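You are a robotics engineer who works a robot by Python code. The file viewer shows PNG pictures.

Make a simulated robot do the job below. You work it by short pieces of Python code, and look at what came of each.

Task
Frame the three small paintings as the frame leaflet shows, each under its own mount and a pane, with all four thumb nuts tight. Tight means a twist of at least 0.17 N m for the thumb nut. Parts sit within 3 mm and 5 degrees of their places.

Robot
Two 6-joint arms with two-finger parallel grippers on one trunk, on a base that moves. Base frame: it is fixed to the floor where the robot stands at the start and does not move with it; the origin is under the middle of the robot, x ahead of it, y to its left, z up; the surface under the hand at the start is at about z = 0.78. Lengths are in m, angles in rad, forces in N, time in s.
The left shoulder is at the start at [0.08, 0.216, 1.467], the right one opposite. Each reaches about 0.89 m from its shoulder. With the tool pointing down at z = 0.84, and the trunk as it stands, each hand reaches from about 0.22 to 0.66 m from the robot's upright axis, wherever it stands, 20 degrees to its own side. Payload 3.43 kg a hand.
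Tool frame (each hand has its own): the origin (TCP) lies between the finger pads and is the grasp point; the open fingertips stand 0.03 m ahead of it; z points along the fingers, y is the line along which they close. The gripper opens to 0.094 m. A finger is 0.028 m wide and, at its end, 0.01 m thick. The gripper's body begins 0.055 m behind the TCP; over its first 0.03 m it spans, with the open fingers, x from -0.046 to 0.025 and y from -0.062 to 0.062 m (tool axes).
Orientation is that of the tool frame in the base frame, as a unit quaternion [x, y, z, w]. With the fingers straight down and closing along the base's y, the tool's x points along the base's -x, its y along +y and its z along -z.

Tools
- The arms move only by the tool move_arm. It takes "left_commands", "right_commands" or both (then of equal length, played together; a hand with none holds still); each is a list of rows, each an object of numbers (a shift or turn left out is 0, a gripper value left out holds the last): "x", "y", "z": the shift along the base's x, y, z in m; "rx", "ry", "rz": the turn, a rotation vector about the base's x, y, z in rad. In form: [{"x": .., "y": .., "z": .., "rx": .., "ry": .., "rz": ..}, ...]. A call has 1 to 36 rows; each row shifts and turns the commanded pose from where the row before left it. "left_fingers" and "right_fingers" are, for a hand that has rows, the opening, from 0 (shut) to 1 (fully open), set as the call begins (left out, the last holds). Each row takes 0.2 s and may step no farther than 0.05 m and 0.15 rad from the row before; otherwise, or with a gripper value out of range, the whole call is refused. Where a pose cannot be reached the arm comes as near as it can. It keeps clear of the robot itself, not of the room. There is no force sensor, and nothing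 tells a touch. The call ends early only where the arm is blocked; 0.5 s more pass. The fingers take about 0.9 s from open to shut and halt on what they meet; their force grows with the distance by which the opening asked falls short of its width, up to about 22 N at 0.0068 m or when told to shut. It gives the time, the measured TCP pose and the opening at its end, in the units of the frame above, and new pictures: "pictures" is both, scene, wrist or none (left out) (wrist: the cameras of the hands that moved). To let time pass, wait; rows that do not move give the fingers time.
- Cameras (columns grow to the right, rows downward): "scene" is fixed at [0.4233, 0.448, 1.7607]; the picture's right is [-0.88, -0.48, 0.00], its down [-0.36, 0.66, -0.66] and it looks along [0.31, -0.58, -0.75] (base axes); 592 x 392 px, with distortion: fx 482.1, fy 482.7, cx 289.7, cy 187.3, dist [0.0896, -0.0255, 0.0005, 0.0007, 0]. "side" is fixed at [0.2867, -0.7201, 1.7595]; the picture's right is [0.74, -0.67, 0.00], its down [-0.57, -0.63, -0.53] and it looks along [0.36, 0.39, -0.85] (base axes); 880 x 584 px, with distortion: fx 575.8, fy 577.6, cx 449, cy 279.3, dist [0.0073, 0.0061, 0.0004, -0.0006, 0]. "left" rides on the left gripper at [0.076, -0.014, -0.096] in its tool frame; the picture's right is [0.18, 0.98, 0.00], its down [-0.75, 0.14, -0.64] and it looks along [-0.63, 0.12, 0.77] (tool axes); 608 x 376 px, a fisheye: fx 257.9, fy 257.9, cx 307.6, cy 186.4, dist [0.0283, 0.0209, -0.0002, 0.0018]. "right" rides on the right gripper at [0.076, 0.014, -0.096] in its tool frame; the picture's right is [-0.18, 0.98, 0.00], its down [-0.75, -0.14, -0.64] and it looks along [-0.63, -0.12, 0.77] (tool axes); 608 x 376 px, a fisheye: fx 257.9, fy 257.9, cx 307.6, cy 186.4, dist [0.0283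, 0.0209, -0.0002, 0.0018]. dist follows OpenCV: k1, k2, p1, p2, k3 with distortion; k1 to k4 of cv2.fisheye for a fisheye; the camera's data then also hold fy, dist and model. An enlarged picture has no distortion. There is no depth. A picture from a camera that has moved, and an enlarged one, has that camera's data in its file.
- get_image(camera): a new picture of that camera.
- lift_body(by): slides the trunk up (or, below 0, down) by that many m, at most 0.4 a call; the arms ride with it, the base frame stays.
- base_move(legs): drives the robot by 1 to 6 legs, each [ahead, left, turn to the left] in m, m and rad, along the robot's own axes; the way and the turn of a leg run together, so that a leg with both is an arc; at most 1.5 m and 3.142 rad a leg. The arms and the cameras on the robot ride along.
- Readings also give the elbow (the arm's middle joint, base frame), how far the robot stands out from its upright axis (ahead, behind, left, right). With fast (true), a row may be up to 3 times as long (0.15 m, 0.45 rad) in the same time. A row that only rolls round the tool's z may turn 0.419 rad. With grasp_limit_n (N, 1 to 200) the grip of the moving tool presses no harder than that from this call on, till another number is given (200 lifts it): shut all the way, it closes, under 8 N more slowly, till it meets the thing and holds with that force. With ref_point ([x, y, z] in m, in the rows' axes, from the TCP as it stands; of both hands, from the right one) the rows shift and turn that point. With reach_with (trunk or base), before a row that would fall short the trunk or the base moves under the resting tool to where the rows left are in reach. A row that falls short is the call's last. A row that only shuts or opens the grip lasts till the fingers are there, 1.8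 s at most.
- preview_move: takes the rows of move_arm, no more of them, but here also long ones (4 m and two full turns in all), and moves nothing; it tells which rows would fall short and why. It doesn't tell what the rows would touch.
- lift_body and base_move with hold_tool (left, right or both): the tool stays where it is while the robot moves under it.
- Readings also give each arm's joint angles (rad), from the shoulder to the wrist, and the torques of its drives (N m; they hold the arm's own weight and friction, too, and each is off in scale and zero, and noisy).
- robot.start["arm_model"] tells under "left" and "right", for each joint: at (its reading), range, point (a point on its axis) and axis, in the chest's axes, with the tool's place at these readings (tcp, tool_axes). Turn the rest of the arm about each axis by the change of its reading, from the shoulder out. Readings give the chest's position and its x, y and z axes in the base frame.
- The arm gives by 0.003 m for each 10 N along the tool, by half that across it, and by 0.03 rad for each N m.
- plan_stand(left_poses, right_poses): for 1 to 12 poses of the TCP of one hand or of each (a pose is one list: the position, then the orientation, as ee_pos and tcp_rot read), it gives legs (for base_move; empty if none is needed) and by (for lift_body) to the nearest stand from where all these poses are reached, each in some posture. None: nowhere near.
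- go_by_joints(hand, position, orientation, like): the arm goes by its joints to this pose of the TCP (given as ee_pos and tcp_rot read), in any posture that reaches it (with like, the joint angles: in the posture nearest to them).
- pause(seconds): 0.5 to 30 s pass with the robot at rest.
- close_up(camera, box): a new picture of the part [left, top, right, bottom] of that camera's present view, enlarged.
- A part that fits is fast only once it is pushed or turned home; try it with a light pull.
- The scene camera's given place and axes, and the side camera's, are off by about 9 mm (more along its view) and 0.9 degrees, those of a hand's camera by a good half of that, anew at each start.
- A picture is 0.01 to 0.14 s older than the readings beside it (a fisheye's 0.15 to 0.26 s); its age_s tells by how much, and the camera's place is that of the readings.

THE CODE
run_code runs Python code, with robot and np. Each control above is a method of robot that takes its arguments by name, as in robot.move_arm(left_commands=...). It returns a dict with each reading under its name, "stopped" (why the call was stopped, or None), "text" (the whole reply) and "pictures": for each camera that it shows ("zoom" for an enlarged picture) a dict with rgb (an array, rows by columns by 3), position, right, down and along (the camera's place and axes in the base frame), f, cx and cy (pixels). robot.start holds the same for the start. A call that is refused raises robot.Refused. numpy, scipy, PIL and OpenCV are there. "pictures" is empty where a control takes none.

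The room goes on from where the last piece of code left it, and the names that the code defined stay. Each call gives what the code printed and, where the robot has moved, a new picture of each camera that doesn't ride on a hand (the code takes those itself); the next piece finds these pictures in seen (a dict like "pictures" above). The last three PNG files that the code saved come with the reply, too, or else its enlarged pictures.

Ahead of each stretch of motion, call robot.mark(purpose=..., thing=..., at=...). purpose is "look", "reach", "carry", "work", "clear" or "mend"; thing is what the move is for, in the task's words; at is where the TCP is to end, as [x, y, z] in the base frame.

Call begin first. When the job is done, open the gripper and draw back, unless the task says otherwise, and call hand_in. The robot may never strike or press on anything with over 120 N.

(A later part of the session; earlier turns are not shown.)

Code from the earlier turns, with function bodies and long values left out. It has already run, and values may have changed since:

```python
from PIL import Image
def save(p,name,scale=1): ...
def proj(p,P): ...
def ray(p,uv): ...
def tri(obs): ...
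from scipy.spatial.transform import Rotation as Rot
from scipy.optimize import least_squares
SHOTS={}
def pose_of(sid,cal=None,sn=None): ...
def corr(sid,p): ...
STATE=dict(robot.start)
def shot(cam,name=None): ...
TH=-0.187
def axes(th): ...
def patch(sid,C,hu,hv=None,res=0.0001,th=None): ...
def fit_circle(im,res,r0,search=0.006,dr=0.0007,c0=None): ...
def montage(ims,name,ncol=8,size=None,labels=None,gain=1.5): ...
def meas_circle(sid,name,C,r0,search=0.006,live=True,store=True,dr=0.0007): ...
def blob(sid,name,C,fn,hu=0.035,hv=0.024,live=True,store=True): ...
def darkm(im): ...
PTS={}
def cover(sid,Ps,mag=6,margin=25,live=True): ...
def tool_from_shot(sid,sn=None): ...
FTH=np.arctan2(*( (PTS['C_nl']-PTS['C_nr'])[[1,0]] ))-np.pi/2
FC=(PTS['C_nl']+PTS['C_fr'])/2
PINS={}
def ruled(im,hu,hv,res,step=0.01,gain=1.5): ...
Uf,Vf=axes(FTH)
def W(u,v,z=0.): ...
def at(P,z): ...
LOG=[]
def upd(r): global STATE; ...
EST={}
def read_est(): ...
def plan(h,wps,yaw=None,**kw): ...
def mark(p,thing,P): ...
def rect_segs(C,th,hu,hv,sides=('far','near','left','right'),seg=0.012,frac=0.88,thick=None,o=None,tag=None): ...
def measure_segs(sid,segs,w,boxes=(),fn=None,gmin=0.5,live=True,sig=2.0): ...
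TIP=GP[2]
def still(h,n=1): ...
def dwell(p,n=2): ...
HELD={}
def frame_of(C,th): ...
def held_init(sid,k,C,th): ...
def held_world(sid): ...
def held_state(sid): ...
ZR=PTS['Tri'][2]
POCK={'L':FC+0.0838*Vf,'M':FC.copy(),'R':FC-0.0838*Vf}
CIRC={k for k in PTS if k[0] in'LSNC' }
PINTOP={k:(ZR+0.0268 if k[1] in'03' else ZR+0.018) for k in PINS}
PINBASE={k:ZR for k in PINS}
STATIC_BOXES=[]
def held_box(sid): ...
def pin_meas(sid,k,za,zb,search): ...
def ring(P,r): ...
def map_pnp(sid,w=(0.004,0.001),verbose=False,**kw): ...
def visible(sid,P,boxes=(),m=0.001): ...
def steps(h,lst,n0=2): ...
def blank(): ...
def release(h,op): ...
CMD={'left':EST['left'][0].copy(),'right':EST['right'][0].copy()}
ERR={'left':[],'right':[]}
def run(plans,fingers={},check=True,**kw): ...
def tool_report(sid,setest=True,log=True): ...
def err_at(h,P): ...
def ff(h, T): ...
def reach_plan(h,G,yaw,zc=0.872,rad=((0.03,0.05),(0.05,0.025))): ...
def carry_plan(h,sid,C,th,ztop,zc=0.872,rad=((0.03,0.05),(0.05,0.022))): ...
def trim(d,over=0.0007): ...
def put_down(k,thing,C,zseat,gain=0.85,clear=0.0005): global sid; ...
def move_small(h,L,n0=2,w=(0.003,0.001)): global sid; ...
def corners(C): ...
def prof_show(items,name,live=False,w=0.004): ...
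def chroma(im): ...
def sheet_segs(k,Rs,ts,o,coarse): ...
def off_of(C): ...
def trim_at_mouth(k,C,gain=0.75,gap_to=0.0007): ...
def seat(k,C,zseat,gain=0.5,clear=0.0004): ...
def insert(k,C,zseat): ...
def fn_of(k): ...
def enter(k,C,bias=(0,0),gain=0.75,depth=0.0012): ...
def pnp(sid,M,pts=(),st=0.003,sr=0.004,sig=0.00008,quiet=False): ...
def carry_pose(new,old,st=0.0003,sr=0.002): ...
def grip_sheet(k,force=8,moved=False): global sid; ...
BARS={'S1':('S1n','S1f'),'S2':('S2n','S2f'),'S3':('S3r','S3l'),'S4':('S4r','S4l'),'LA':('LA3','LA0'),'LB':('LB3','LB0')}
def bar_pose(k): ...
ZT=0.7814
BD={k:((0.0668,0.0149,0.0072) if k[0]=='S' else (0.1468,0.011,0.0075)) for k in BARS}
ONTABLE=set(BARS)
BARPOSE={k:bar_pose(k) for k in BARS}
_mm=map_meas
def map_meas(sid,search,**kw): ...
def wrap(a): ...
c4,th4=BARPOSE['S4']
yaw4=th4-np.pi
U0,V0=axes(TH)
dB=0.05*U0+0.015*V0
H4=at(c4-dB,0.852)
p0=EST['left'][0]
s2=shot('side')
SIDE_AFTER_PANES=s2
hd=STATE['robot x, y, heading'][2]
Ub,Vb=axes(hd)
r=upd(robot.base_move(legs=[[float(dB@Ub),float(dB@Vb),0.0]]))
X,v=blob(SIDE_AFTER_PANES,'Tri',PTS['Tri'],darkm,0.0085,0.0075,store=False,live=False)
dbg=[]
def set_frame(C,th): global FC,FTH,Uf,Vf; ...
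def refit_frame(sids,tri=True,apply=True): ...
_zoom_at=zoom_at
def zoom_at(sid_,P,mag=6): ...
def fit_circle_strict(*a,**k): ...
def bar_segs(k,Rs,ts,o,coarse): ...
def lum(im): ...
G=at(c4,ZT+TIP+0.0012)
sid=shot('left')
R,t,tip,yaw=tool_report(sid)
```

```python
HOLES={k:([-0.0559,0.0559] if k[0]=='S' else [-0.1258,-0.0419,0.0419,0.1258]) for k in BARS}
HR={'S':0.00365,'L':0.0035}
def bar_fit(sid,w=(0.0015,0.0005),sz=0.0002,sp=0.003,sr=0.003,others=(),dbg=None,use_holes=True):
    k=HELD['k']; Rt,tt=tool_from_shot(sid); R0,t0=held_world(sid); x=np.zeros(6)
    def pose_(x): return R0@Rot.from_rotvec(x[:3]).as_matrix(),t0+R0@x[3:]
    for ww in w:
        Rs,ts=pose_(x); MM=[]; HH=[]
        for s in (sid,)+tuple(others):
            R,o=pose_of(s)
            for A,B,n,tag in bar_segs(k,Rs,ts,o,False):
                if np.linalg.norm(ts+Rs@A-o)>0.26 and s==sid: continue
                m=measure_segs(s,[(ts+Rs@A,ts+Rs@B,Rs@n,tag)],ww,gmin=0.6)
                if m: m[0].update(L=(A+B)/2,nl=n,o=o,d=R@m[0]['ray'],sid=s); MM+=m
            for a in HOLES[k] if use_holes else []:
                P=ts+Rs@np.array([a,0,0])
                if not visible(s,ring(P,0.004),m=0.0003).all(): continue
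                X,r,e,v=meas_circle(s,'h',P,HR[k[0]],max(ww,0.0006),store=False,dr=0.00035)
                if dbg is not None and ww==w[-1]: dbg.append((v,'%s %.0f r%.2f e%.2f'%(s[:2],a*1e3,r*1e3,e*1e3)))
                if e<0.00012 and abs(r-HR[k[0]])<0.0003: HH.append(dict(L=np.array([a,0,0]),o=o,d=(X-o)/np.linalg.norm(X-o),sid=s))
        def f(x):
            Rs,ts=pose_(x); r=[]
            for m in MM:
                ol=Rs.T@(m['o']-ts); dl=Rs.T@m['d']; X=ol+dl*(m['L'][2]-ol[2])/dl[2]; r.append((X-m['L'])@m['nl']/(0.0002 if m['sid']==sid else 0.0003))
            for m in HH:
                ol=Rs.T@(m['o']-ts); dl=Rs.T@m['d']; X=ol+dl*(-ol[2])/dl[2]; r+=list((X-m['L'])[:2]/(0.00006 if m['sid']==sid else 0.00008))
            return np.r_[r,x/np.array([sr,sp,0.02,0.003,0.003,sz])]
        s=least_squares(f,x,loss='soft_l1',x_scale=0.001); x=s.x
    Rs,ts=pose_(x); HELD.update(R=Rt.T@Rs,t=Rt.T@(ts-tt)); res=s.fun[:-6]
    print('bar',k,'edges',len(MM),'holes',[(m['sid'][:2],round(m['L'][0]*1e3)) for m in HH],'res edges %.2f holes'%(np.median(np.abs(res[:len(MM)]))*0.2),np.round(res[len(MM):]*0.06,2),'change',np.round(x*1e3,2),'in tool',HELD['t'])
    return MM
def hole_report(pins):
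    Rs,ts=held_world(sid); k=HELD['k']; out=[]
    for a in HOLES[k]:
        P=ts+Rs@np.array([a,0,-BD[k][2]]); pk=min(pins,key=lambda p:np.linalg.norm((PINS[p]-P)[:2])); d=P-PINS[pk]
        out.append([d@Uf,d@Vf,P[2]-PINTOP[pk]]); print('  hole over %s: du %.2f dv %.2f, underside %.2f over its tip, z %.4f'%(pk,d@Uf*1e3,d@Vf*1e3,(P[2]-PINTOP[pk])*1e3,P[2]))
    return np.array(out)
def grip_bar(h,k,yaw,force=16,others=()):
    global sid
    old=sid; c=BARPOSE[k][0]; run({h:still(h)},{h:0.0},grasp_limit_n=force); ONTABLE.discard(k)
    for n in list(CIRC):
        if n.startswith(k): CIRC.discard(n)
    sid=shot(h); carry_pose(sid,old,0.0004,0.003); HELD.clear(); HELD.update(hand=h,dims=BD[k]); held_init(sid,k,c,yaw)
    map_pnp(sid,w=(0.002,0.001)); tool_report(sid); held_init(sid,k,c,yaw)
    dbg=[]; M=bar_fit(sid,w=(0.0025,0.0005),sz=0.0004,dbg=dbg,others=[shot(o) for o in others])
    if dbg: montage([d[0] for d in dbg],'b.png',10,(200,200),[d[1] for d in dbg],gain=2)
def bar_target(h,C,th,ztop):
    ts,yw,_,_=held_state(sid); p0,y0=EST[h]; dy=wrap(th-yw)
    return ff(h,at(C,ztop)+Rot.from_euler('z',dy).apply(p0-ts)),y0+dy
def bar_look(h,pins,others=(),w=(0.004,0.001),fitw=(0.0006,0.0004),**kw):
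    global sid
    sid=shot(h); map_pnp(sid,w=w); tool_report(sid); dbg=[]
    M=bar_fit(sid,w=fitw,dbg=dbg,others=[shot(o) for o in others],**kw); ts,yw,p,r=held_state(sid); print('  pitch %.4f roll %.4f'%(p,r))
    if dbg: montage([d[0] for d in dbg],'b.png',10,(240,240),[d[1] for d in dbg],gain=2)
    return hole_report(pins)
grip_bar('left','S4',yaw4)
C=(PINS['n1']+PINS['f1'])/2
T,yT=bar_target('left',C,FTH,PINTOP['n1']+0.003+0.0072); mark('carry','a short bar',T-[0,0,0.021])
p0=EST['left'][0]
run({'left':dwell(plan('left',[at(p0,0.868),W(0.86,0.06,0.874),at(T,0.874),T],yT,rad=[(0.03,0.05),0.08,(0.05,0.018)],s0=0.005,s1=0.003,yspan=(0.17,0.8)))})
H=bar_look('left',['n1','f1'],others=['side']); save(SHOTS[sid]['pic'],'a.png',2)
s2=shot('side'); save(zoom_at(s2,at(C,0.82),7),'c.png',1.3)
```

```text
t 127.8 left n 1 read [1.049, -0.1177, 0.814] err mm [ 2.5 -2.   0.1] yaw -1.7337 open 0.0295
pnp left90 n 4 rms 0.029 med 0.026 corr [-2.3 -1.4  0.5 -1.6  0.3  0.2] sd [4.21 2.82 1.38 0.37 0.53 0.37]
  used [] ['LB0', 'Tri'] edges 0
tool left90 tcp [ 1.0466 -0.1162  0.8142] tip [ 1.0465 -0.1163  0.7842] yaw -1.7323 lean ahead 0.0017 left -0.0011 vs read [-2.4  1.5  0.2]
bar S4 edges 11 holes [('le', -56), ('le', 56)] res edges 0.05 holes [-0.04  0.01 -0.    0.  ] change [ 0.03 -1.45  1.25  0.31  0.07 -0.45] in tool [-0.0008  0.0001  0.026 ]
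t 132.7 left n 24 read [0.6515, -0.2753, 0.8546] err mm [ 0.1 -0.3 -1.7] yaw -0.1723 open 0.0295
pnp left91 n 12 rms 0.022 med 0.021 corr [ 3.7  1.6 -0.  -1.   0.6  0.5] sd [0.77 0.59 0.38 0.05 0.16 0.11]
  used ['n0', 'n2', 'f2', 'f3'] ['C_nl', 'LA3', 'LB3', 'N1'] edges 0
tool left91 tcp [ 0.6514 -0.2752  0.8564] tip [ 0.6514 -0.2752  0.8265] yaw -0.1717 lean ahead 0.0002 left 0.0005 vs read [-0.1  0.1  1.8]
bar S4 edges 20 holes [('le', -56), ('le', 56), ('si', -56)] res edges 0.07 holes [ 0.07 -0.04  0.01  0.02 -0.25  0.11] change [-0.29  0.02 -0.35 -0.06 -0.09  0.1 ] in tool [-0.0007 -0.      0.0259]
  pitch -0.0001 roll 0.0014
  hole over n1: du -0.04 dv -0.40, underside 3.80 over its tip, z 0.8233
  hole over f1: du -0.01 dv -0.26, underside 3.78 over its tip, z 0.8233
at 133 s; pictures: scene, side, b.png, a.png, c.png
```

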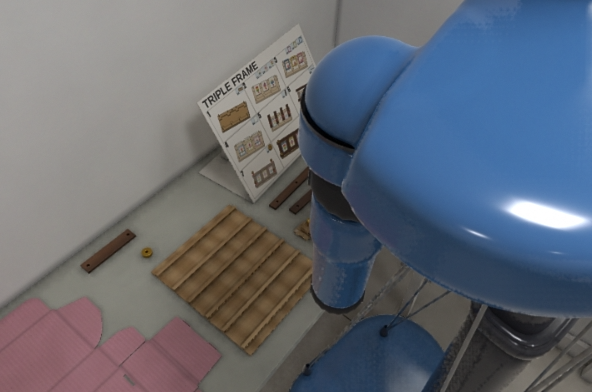

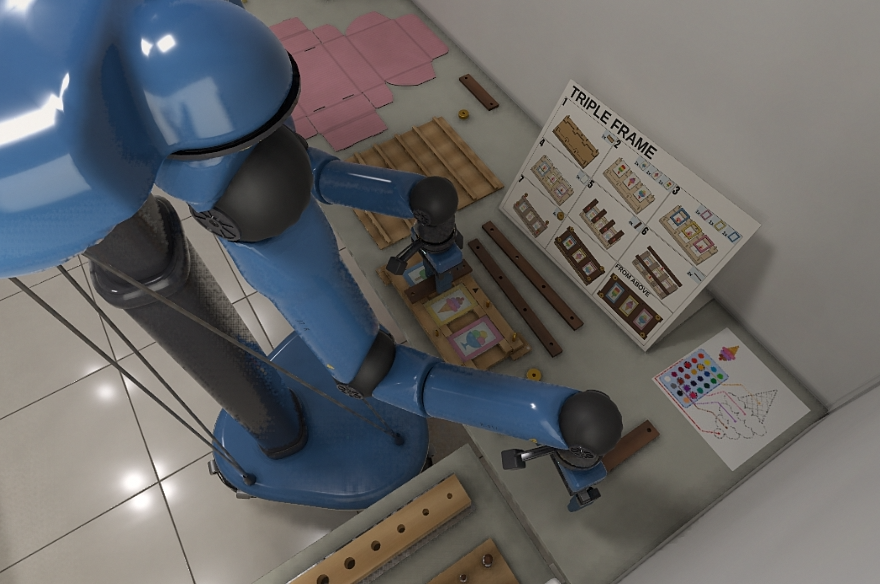

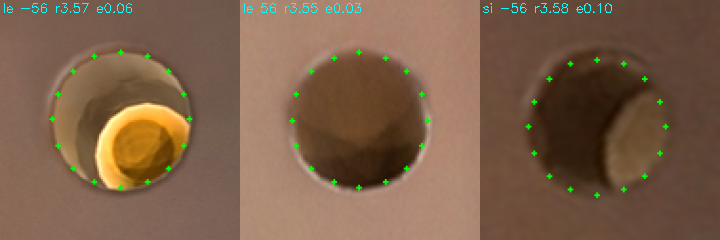

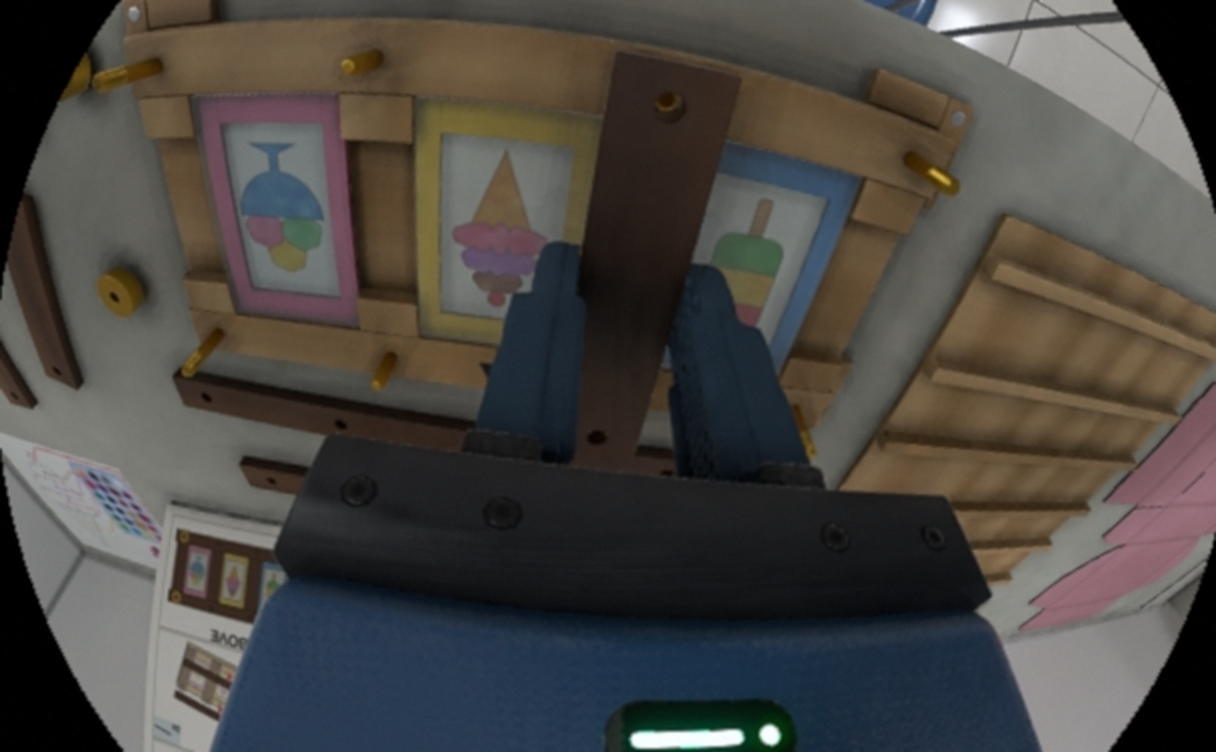

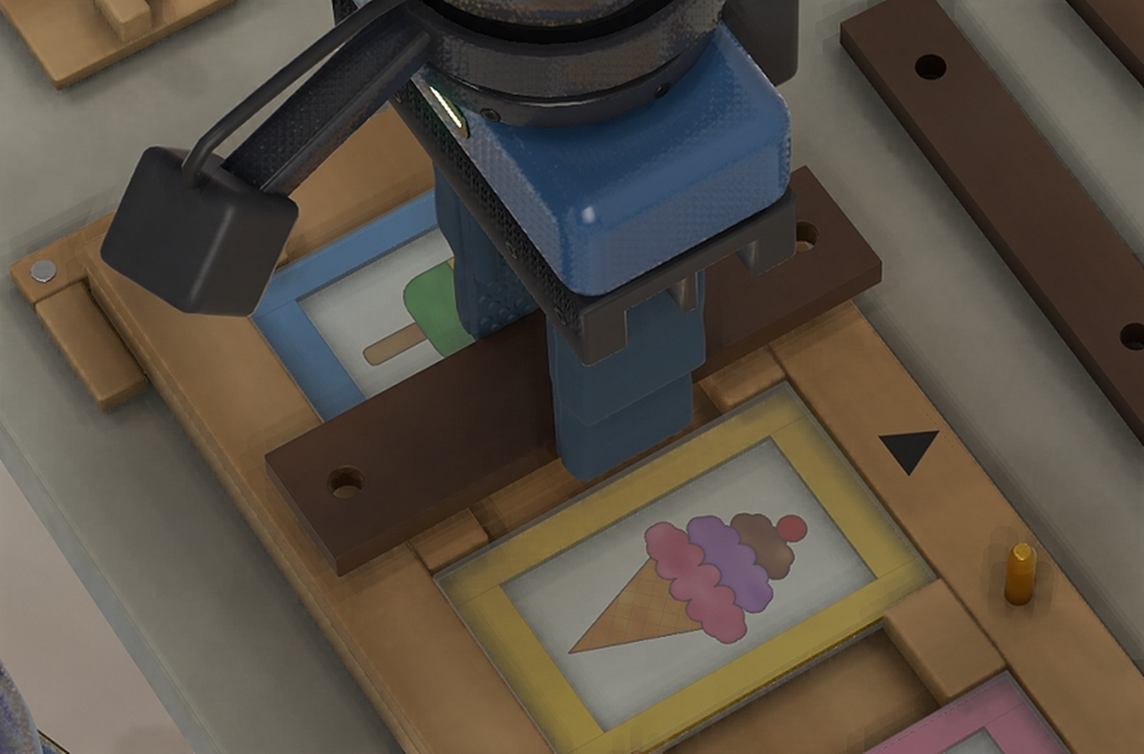

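```python
def bar_down(h,H,pins,zseat,gain=0.7,press=0.0001,others=('side',)):
    e=-H[:,:2].mean(0)*gain*1e3; Rs,ts=held_world(sid); k=HELD['k']; dz=(zseat-press-(ts[2]-BD[k][2]))*1e3
    over=H[:,2].min()*1e3
    L=[[e[0],e[1],-max(0.3,min(2.0,over-1.0))],[0,0,-2.0],[0,0,-2.0]]; rest=dz-sum(l[2] for l in L); n=max(2,int(np.ceil(-rest/4.0))); w=np.ones(n); w[-1]=0.5; w/=w.sum()
    L+=[[0,0,rest*a] for a in w]
    L=[list(l[0]*1e-3*Uf+l[1]*1e-3*Vf+np.array([0,0,l[2]*1e-3])) for l in L]
    r=run({h:steps(h,L,2)}); print(r[h+'_joint torques'])
    return bar_look(h,pins,others=others,w=(0.003,0.001),fitw=(0.001,0.0005),sz=0.0005,sp=0.01,use_holes=False)
H=bar_down('left',H,['n1','f1'],ZR)
save(SHOTS[sid]['pic'],'a.png',1.5); s2=shot('side'); save(zoom_at(s2,at(C,0.81),7),'c.png',1.3)
```

```text
t 134.6 left n 9 read [0.6524, -0.2754, 0.8342] err mm [ 1.  -0.5 -0.3] yaw -0.1723 open 0.0295
[-0.53, 9.52, 0.48, 7.49, 0.21, -0.06, 0.03]
pnp left94 n 10 rms 0.095 med 0.036 corr [ 1.9 -0.3 -0.6  0.2  1.7  0.2] sd [1.03 1.04 0.67 0.09 0.2  0.13]
  used ['n0', 'n2', 'f2', 'f3'] ['C_nl', 'LA3', 'LB3'] edges 0
tool left94 tcp [ 0.6521 -0.2745  0.8353] tip [ 0.6521 -0.2745  0.8053] yaw -0.1728 lean ahead -0.0003 left -0.0005 vs read [-0.3  0.9  1.1]
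bar S4 edges 22 holes [] res edges 0.05 holes [] change [ 0.11 -1.68  0.77  0.52  0.2  -1.06] in tool [-0.0013  0.0002  0.027 ]
  pitch 0.0011 roll 0.0004
  hole over n1: du 1.10 dv 0.61, underside -18.50 over its tip, z 0.8010
  hole over f1: du 1.13 dv 0.70, underside -18.38 over its tip, z 0.8011
at 135 s; pictures: scene, side, a.png, c.png
```

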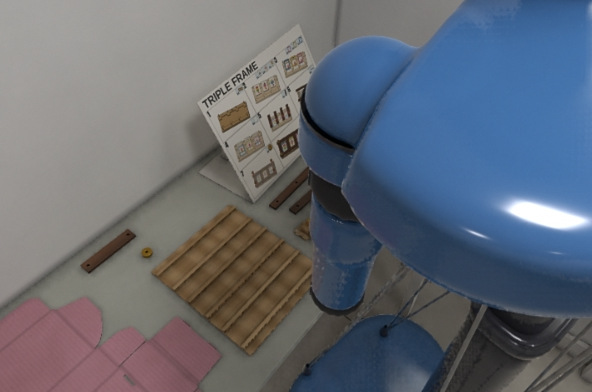

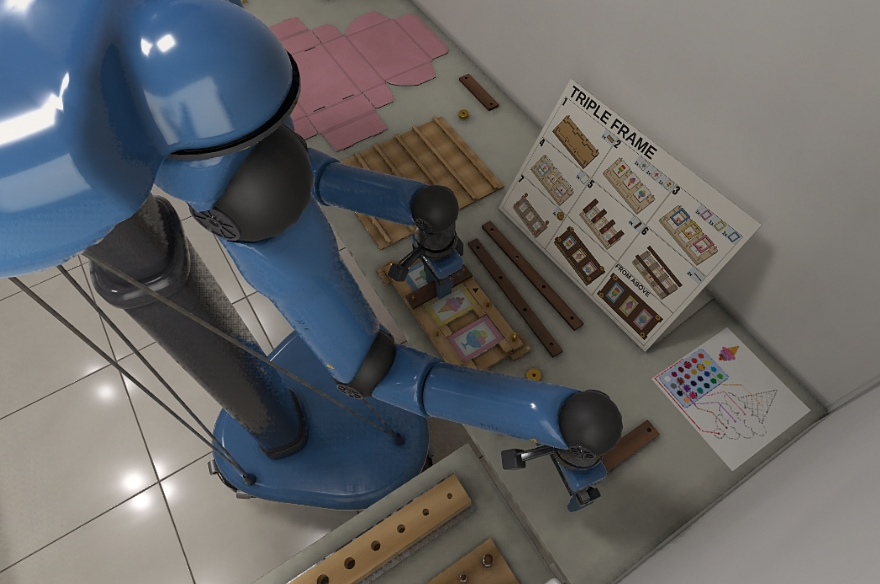

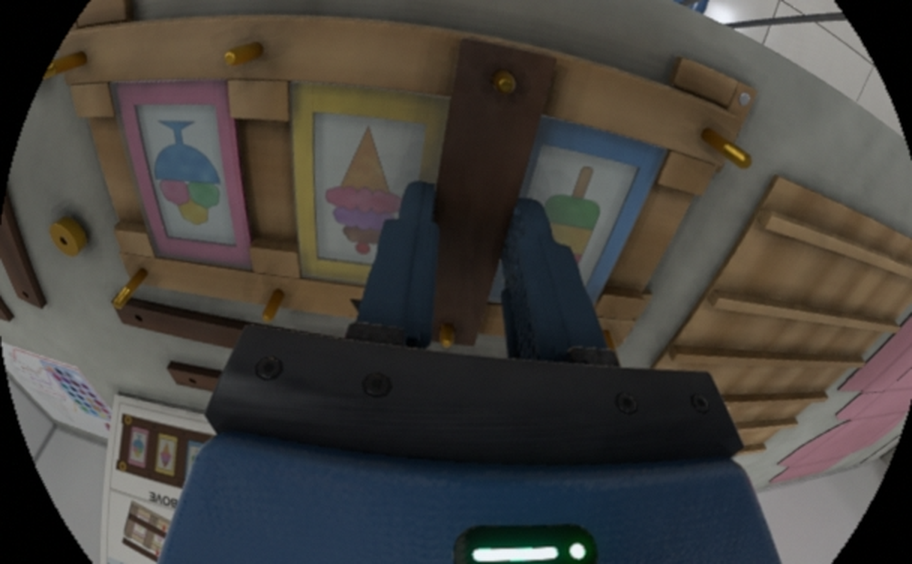

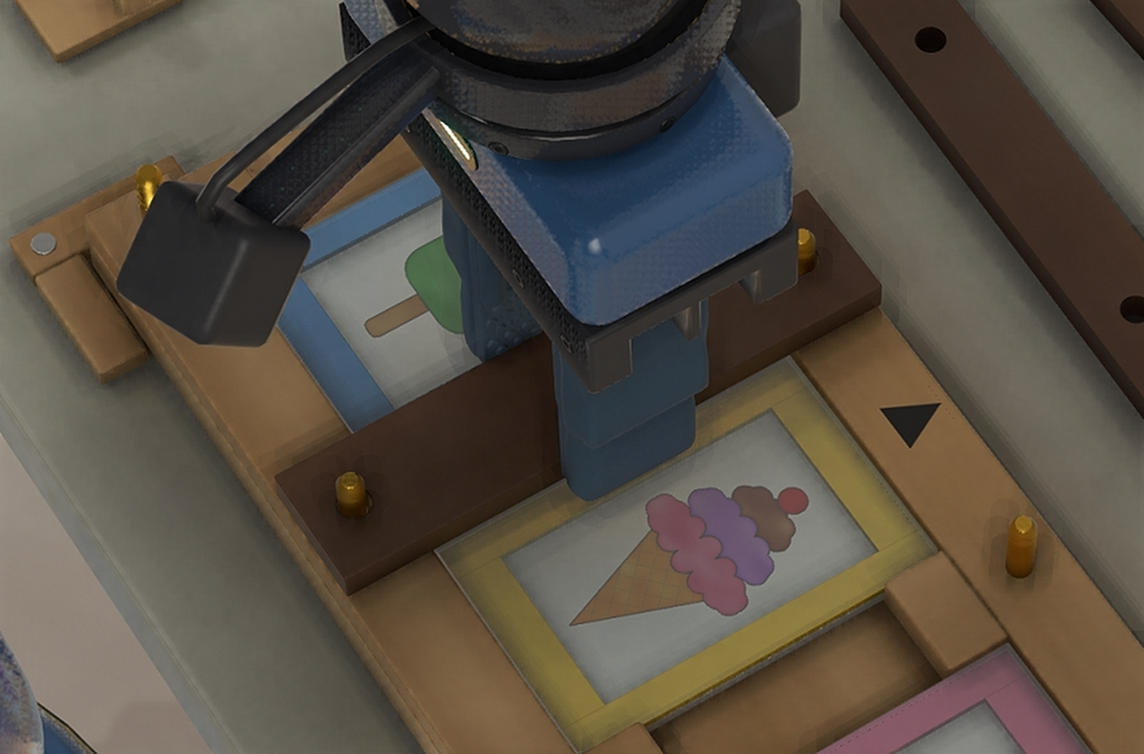

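```python
def bar_release(h,k,thing,C,th,zseat,pins,op=0.046):
    global sid
    mark('clear',thing,EST[h][0]); old=sid; release(h,op); HELD.clear()
    STATIC_BOXES.append((np.array(C),th,BD[k][0],BD[k][1],zseat,zseat+BD[k][2]-0.0005))
    for p in pins: PINBASE[p]=zseat+BD[k][2]
    sid=shot(h); carry_pose(sid,old,0.0006,0.003); map_pnp(sid,w=(0.002,0.001)); tool_report(sid)
bar_release('left','S4','a short bar',C,FTH,ZR,['n1','f1'])
c3,th3=BARPOSE['S3']; yaw3=th3-np.pi
G=ff('left',at(c3,ZT+TIP+0.002)); mark('reach','a short bar',G); p0=EST['left'][0]
run({'left':dwell(plan('left',[at(p0,0.872),at(G,0.858)-0.004*U0,G],yaw3,rad=[(0.025,0.05),(0.06,0.03)],s0=0.006,s1=0.004,yspan=(0.12,0.75)))})
sid=shot('left'); CIRC.discard('S3l'); map_pnp(sid,w=(0.004,0.001),verbose=True); R,t,tip,yaw=tool_report(sid); print('tip-bar',(tip-c3)*1e3,'above table',(tip[2]-ZT)*1e3,yaw-yaw3)
save(SHOTS[sid]['pic'],'a.png',1.5); s2=shot('side'); save(zoom_at(s2,at(C,0.81),6),'c.png',1)
```

```text
t 135.4 left n 1 read [0.6524, -0.2756, 0.8339] err mm [ 0.3 -1.1 -1.4] yaw -0.1723 open 0.0461
pnp left97 n 12 rms 0.102 med 0.062 corr [ 2.5 -0.6 -0.7  0.2  1.6  0.3] sd [0.73 1.1  0.56 0.08 0.11 0.09]
  used ['n0', 'n2', 'f1', 'f2', 'f3', 'n1'] ['C_nl', 'LA3', 'LB3'] edges 0
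tool left97 tcp [ 0.6521 -0.2749  0.835 ] tip [ 0.6521 -0.2749  0.805 ] yaw -0.1731 lean ahead -0.0003 left 0.0003 vs read [-0.3  0.7  1.1]
t 140.3 left n 24 read [1.1045, 0.0855, 0.8119] err mm [-0.3 -0.5 -2.9] yaw -1.7350 open 0.0461
pnp left98 n 9 rms 0.009 med 0.004 corr [ 0.1 -0.5 -1.8 -1.3  0.6  1.1] sd [2.27 1.85 1.42 0.11 0.21 0.22]
  used [] ['N4', 'S3r'] edges 5
[-0.    0.   -0.02 -0.01 -0.   -0.   -0.01  0.02  0.    0.  ]
tool left98 tcp [1.1031 0.0856 0.8145] tip [1.103  0.0857 0.7845] yaw -1.7359 lean ahead -0.0004 left -0.0035 vs read [-1.4  0.1  2.6]
tip-bar [-1.0087 -0.66   -4.109 ] above table 3.1087603143108433 0.00452048496309021
at 140 s; pictures: scene, side, a.png, c.png
```

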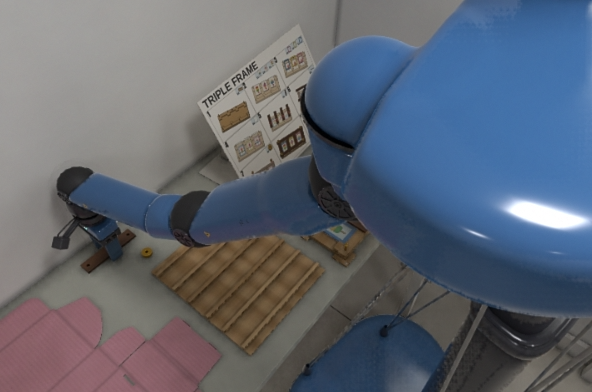

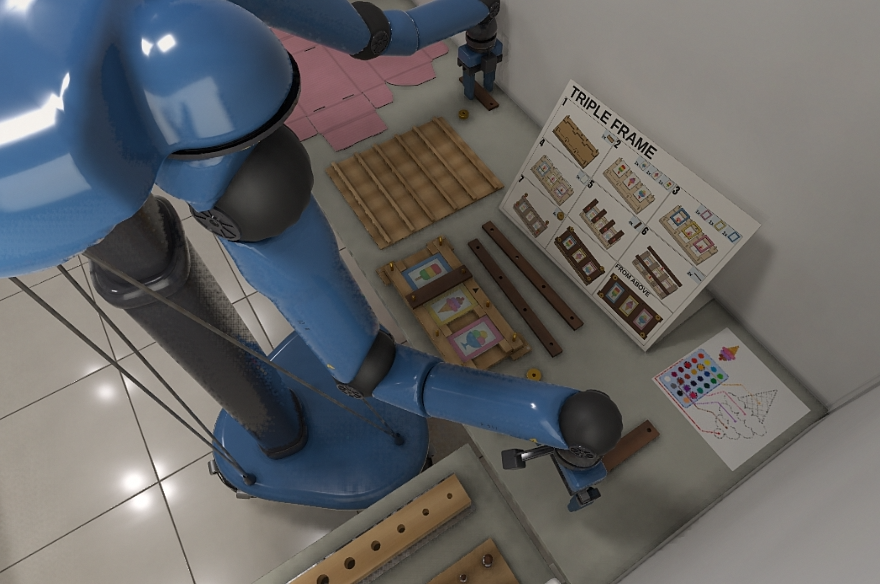

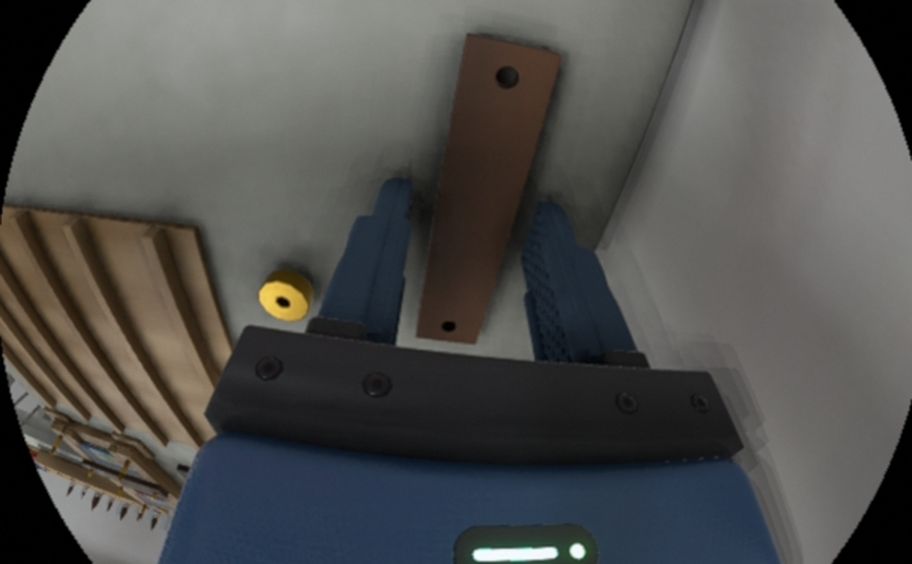

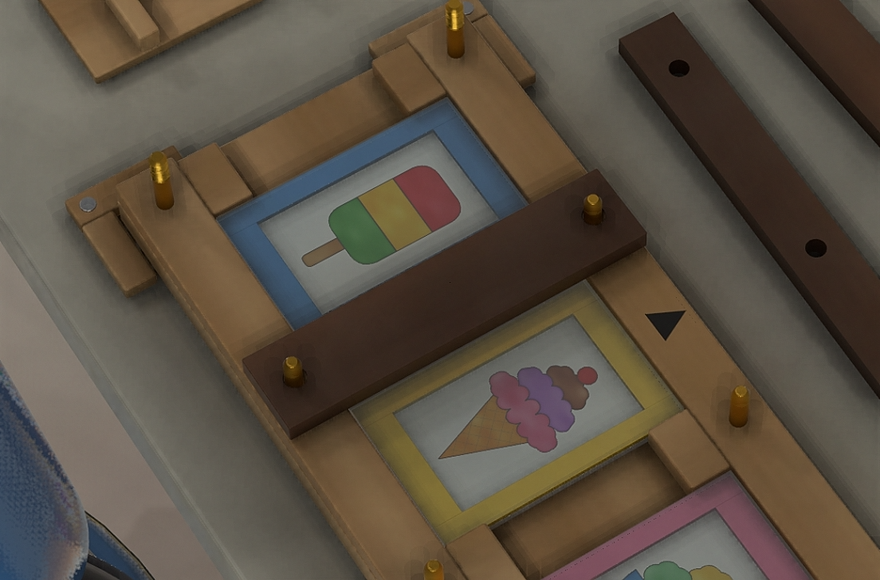

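```python
grip_bar('left','S3',yaw3)
C=(PINS['n0']+PINS['f0'])/2
T,yT=bar_target('left',C,FTH,PINTOP['n0']+0.003+0.0072); mark('carry','a short bar',T-[0,0,0.03])
p0=EST['left'][0]
run({'left':dwell(plan('left',[at(p0,0.85)-0.004*U0,at(p0+(T-p0)*0.4,0.881),at(T,0.881),T],yT,rad=[(0.025,0.04),0.08,(0.05,0.014)],s0=0.005,s1=0.003,yspan=(0.2,0.8)))})
H=bar_look('left',['n0','f0'],others=['side']); save(SHOTS[sid]['pic'],'a.png',1.5)
```

```text
t 142.7 left n 1 read [1.1046, 0.0858, 0.8116] err mm [ 1.6  0.1 -2.9] yaw -1.7350 open 0.0291
pnp left100 n 2 rms 0.004 med 0.004 corr [-0.5 -1.8 -1.  -1.4  0.2  1.5] sd [2.94 2.69 2.75 0.26 0.33 0.32]
  used [] ['N4'] edges 0
tool left100 tcp [1.1032 0.0855 0.8146] tip [1.1031 0.0855 0.7846] yaw -1.7350 lean ahead -0.0001 left -0.0036 vs read [-1.4 -0.3  3. ]
bar S3 edges 11 holes [('le', -56), ('le', 56)] res edges 0.04 holes [ 0.01  0.01  0.01 -0.  ] change [-0.02 -1.15  3.64  0.02 -0.67  0.46] in tool [0.0009 0.0001 0.0255]
t 147.8 left n 25 read [0.6689, -0.1932, 0.862] err mm [ 2.7 -0.1 -1.6] yaw -0.1723 open 0.0291
pnp left101 n 15 rms 0.105 med 0.056 corr [ 1.2 -0.5 -0.5  0.1  0.3 -0.1] sd [0.95 1.1  0.63 0.13 0.09 0.16]
  used ['n2', 'f1', 'f2', 'f3', 'n1'] ['C_nl', 'LA1', 'LA2', 'LB2', 'Tri'] edges 0
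tool left101 tcp [ 0.6683 -0.1924  0.8627] tip [ 0.6683 -0.1924  0.8327] yaw -0.1725 lean ahead 0.0003 left -0.0005 vs read [-0.6  0.8  0.7]
bar S3 edges 24 holes [('le', -56), ('le', 56), ('si', -56)] res edges 0.02 holes [-0.06  0.04  0.01  0.03  0.03 -0.02] change [-0.14 -4.05 -0.74  0.34  0.02 -0.51] in tool [0.0006 0.0001 0.026 ]
  pitch 0.0055 roll 0.0030
  hole over n0: du 1.25 dv 0.59, underside 0.88 over its tip, z 0.8292
  hole over f0: du 1.28 dv 0.19, underside 1.50 over its tip, z 0.8298
at 148 s; pictures: scene, side, b.png, a.png
```

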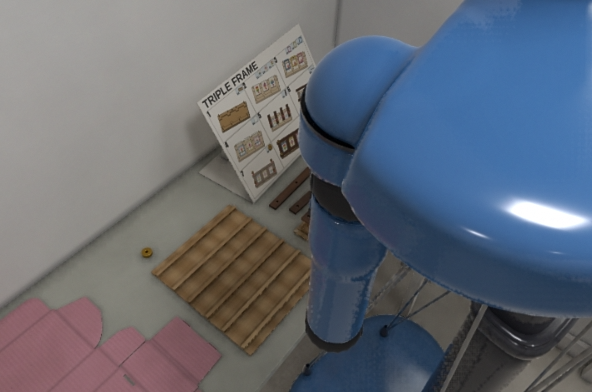

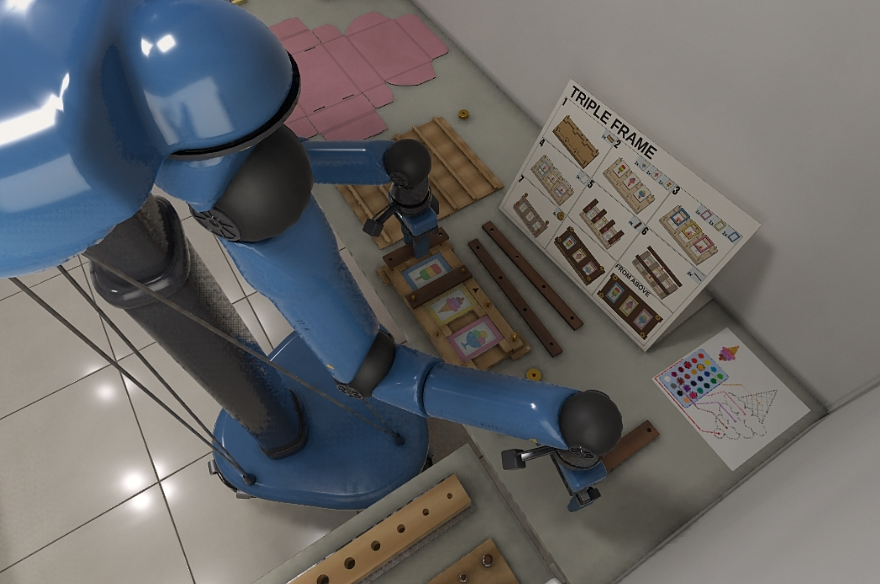

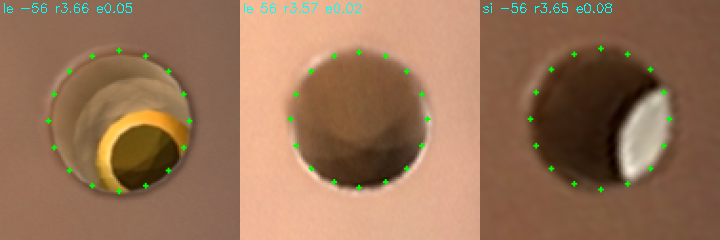

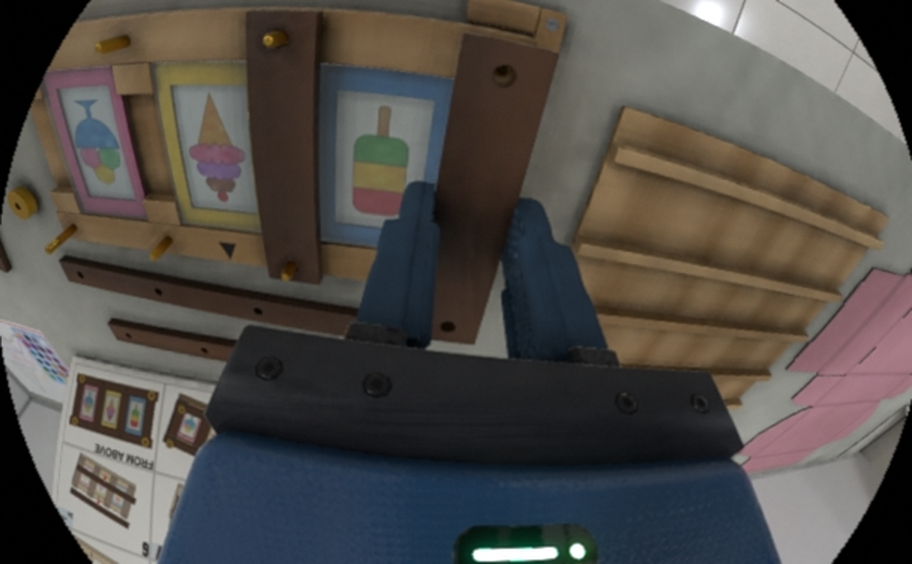

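```python
H=bar_down('left',H,['n0','f0'],ZR,gain=0.9,press=0.0003)
save(SHOTS[sid]['pic'],'a.png',1.5); s2=shot('side'); save(zoom_at(s2,at(C,0.81),7),'c.png',1.3)
```

```text
t 150.1 left n 11 read [0.6671, -0.1944, 0.8339] err mm [-0.  -1.8 -0.5] yaw -0.1743 open 0.0291
[-0.8, 6.32, 0.57, 7.93, 0.17, 0.03, 0.06]
pnp left103 n 12 rms 0.054 med 0.022 corr [ 0.5  2.  -0.9  0.5  2.2  1.8] sd [1.02 1.08 0.33 0.07 0.08 0.14]
  used ['f1', 'f2', 'f3', 'n1'] ['C_nl', 'LA2', 'LB2', 'Tri'] edges 0
tool left103 tcp [ 0.6674 -0.193   0.8349] tip [ 0.6673 -0.193   0.8049] yaw -0.1741 lean ahead -0.0024 left -0.0011 vs read [0.3 1.4 1. ]
bar S3 edges 11 holes [] res edges 0.07 holes [] change [-0.23  9.47 -3.49  0.14 -0.07  0.46] in tool [0.0005 0.     0.0255]
  pitch -0.0066 roll 0.0022
  hole over n0: du 0.42 dv 0.02, underside -25.77 over its tip, z 0.8026
  hole over f0: du 0.44 dv -0.95, underside -26.51 over its tip, z 0.8018
at 150 s; pictures: scene, side, a.png, c.png
```

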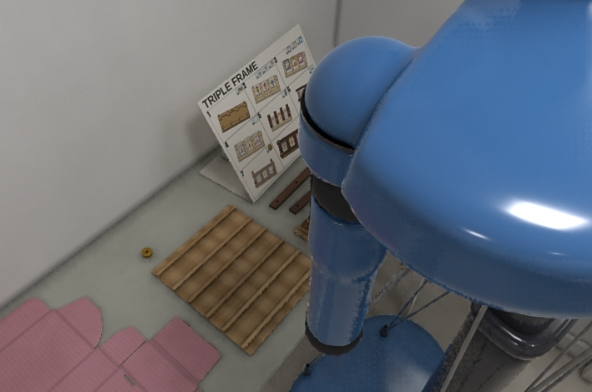

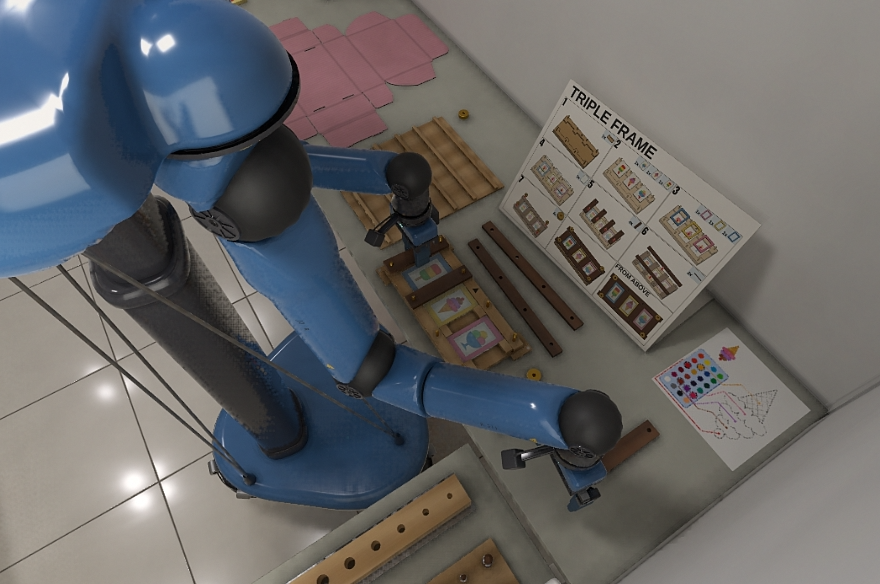

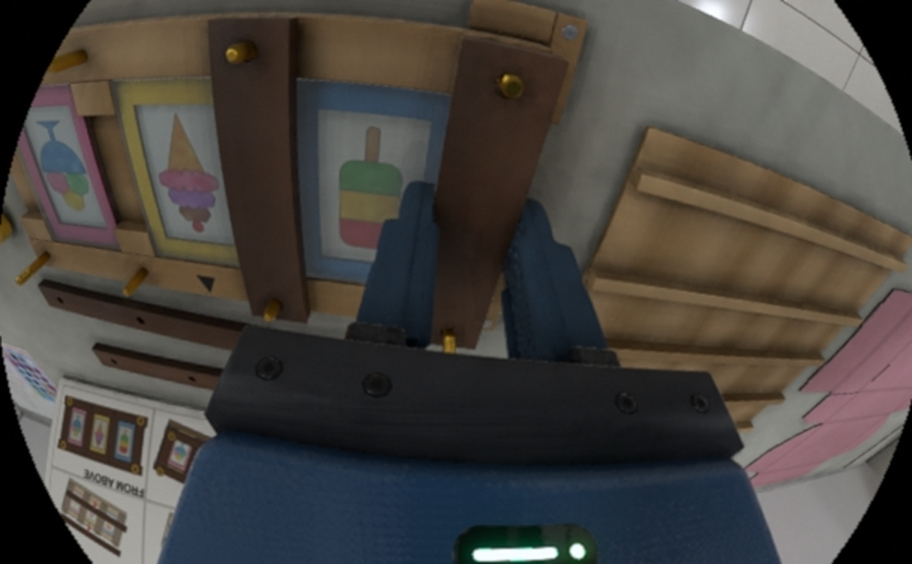

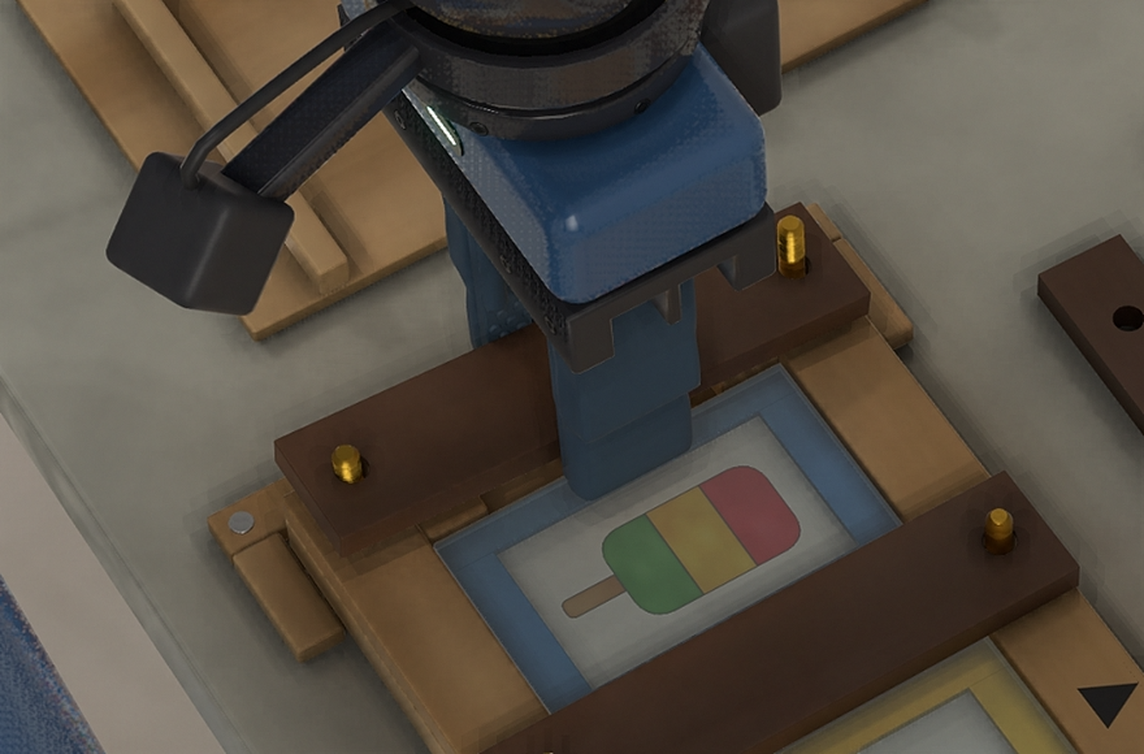

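```python
ERR['left'].pop()
def side_xyz(s,zp,px,sc=1): return ray(corr(s,zp),np.array(px)/sc)
zs=SHOTS[s2]['tiles'][-1]; ph=corr(sid,SHOTS[sid]['pic']); ps=corr(s2,zs)
for nm,a,b in(('near left corner',(565,57),(275,440)),('near right corner',(463,39),(337,536))):
    X,res=tri([(ph,np.array(a)/1.5),(ps,np.array(b)/1.3)]); print(nm,(X-C)@Uf,(X-C)@Vf,X[2],np.round(res,4))
Rs,ts=held_world(sid); Rt,tt=tool_from_shot(sid)
best=None
for p in(0.06,0.08,0.1,0.12):
  for dz in(0.004,0.006,0.008):
    R2=frame_of(C,FTH)[0]@Rot.from_rotvec([0,p,0]).as_matrix(); t2=at(C,ZR+0.0072+dz)
    e=np.linalg.norm(proj(ps,t2+R2@np.array([-0.0668,0.0149,0]))*1.3-[275,440])+np.linalg.norm(proj(ps,t2+R2@np.array([0.0668,-0.0149,0]))*1.3-[869,296])
    if best is None or e<best[0]: best=(e,p,dz,R2,t2)
print(best[:3]); HELD.update(R=Rt.T@best[3],t=Rt.T@(best[4]-tt))
M=bar_fit(sid,w=(0.002,0.001,0.0005),sz=0.003,sp=0.05,sr=0.02,others=[s2],use_holes=False); print(held_state(sid)); hole_report(['n0','f0'])
print([l['left_joint torques'] for l in LOG[-3:]])
save(zoom_at(s2,at(PINS['n0'],0.818),14),'a.png',1); save(zoom_at(sid,at(PINS['n0'],0.82),6),'b.png',1.2)
```

```text
near left corner -0.06687325022608612 0.01151411137009546 0.8272319899283466 [0.0005 0.0005]
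near right corner -0.06622584039112056 -0.015213490263016945 0.8239529516104651 [0.0002 0.0002]
(np.float64(9.523357410271217), 0.1, 0.008)
bar S3 edges 24 holes [] res edges 0.04 holes [] change [  5.67 -13.53   0.97  -1.36  -0.34   0.  ] in tool [0.0023 0.0002 0.0181]
(array([ 0.6651, -0.1925,  0.8169]), np.float64(-0.17054835704852778), np.float64(-0.08636279619707801), np.float64(0.005735087683496461))
  hole over n0: du -1.78 dv -0.35, underside -13.81 over its tip, z 0.8145
  hole over f0: du -2.16 dv -0.24, underside -23.46 over its tip, z 0.8049
[[-0.28, 19.83, 0.81, 7.72, -0.02, -0.22, -0.01], [-0.34, 6.01, 0.83, 7.71, 0.04, -0.21, 0.04], [-0.8, 6.32, 0.57, 7.93, 0.17, 0.03, 0.06]]
at 150 s; pictures: a.png, b.png
```

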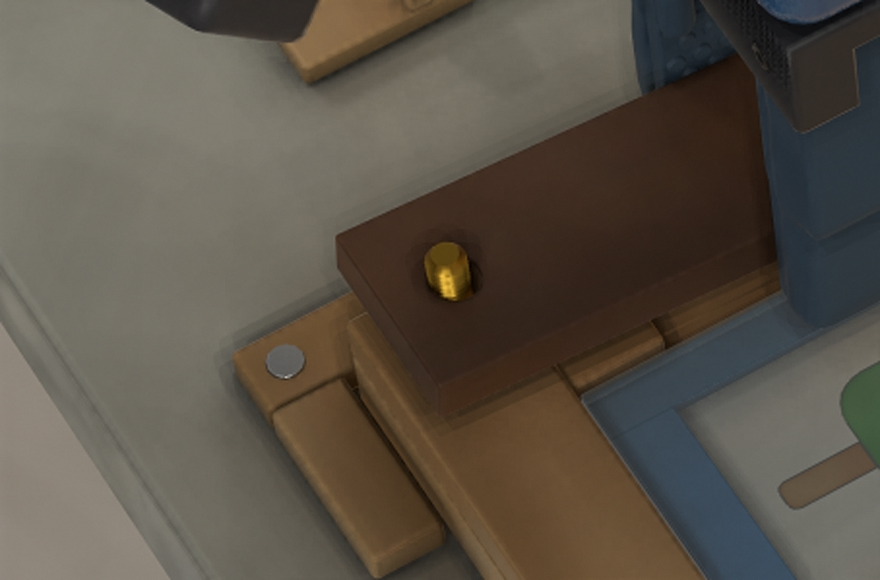

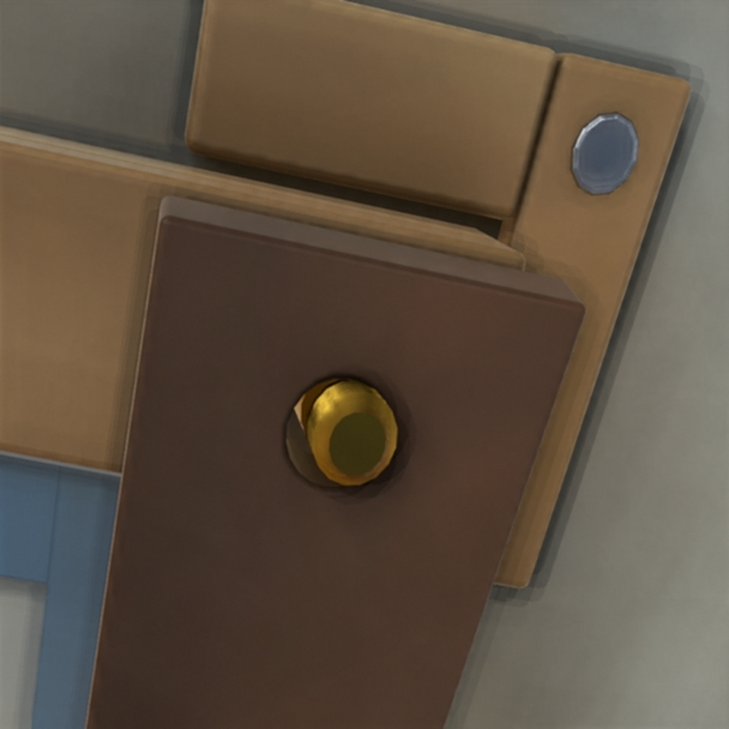

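```python
mark('mend','a short bar',EST['left'][0])
old=sid; release('left',0.046); HELD.clear()
sid=shot('left'); carry_pose(sid,old,0.0006,0.003)
save(SHOTS[sid]['pic'],'a.png',1.5); s2=shot('side'); save(zoom_at(s2,at(C,0.81),7),'c.png',1.3)
```

```text
t 150.9 left n 1 read [0.6672, -0.1947, 0.834] err mm [-0.1 -1.7 -0.9] yaw -0.1743 open 0.0465
at 151 s; pictures: scene, side, a.png, c.png
```

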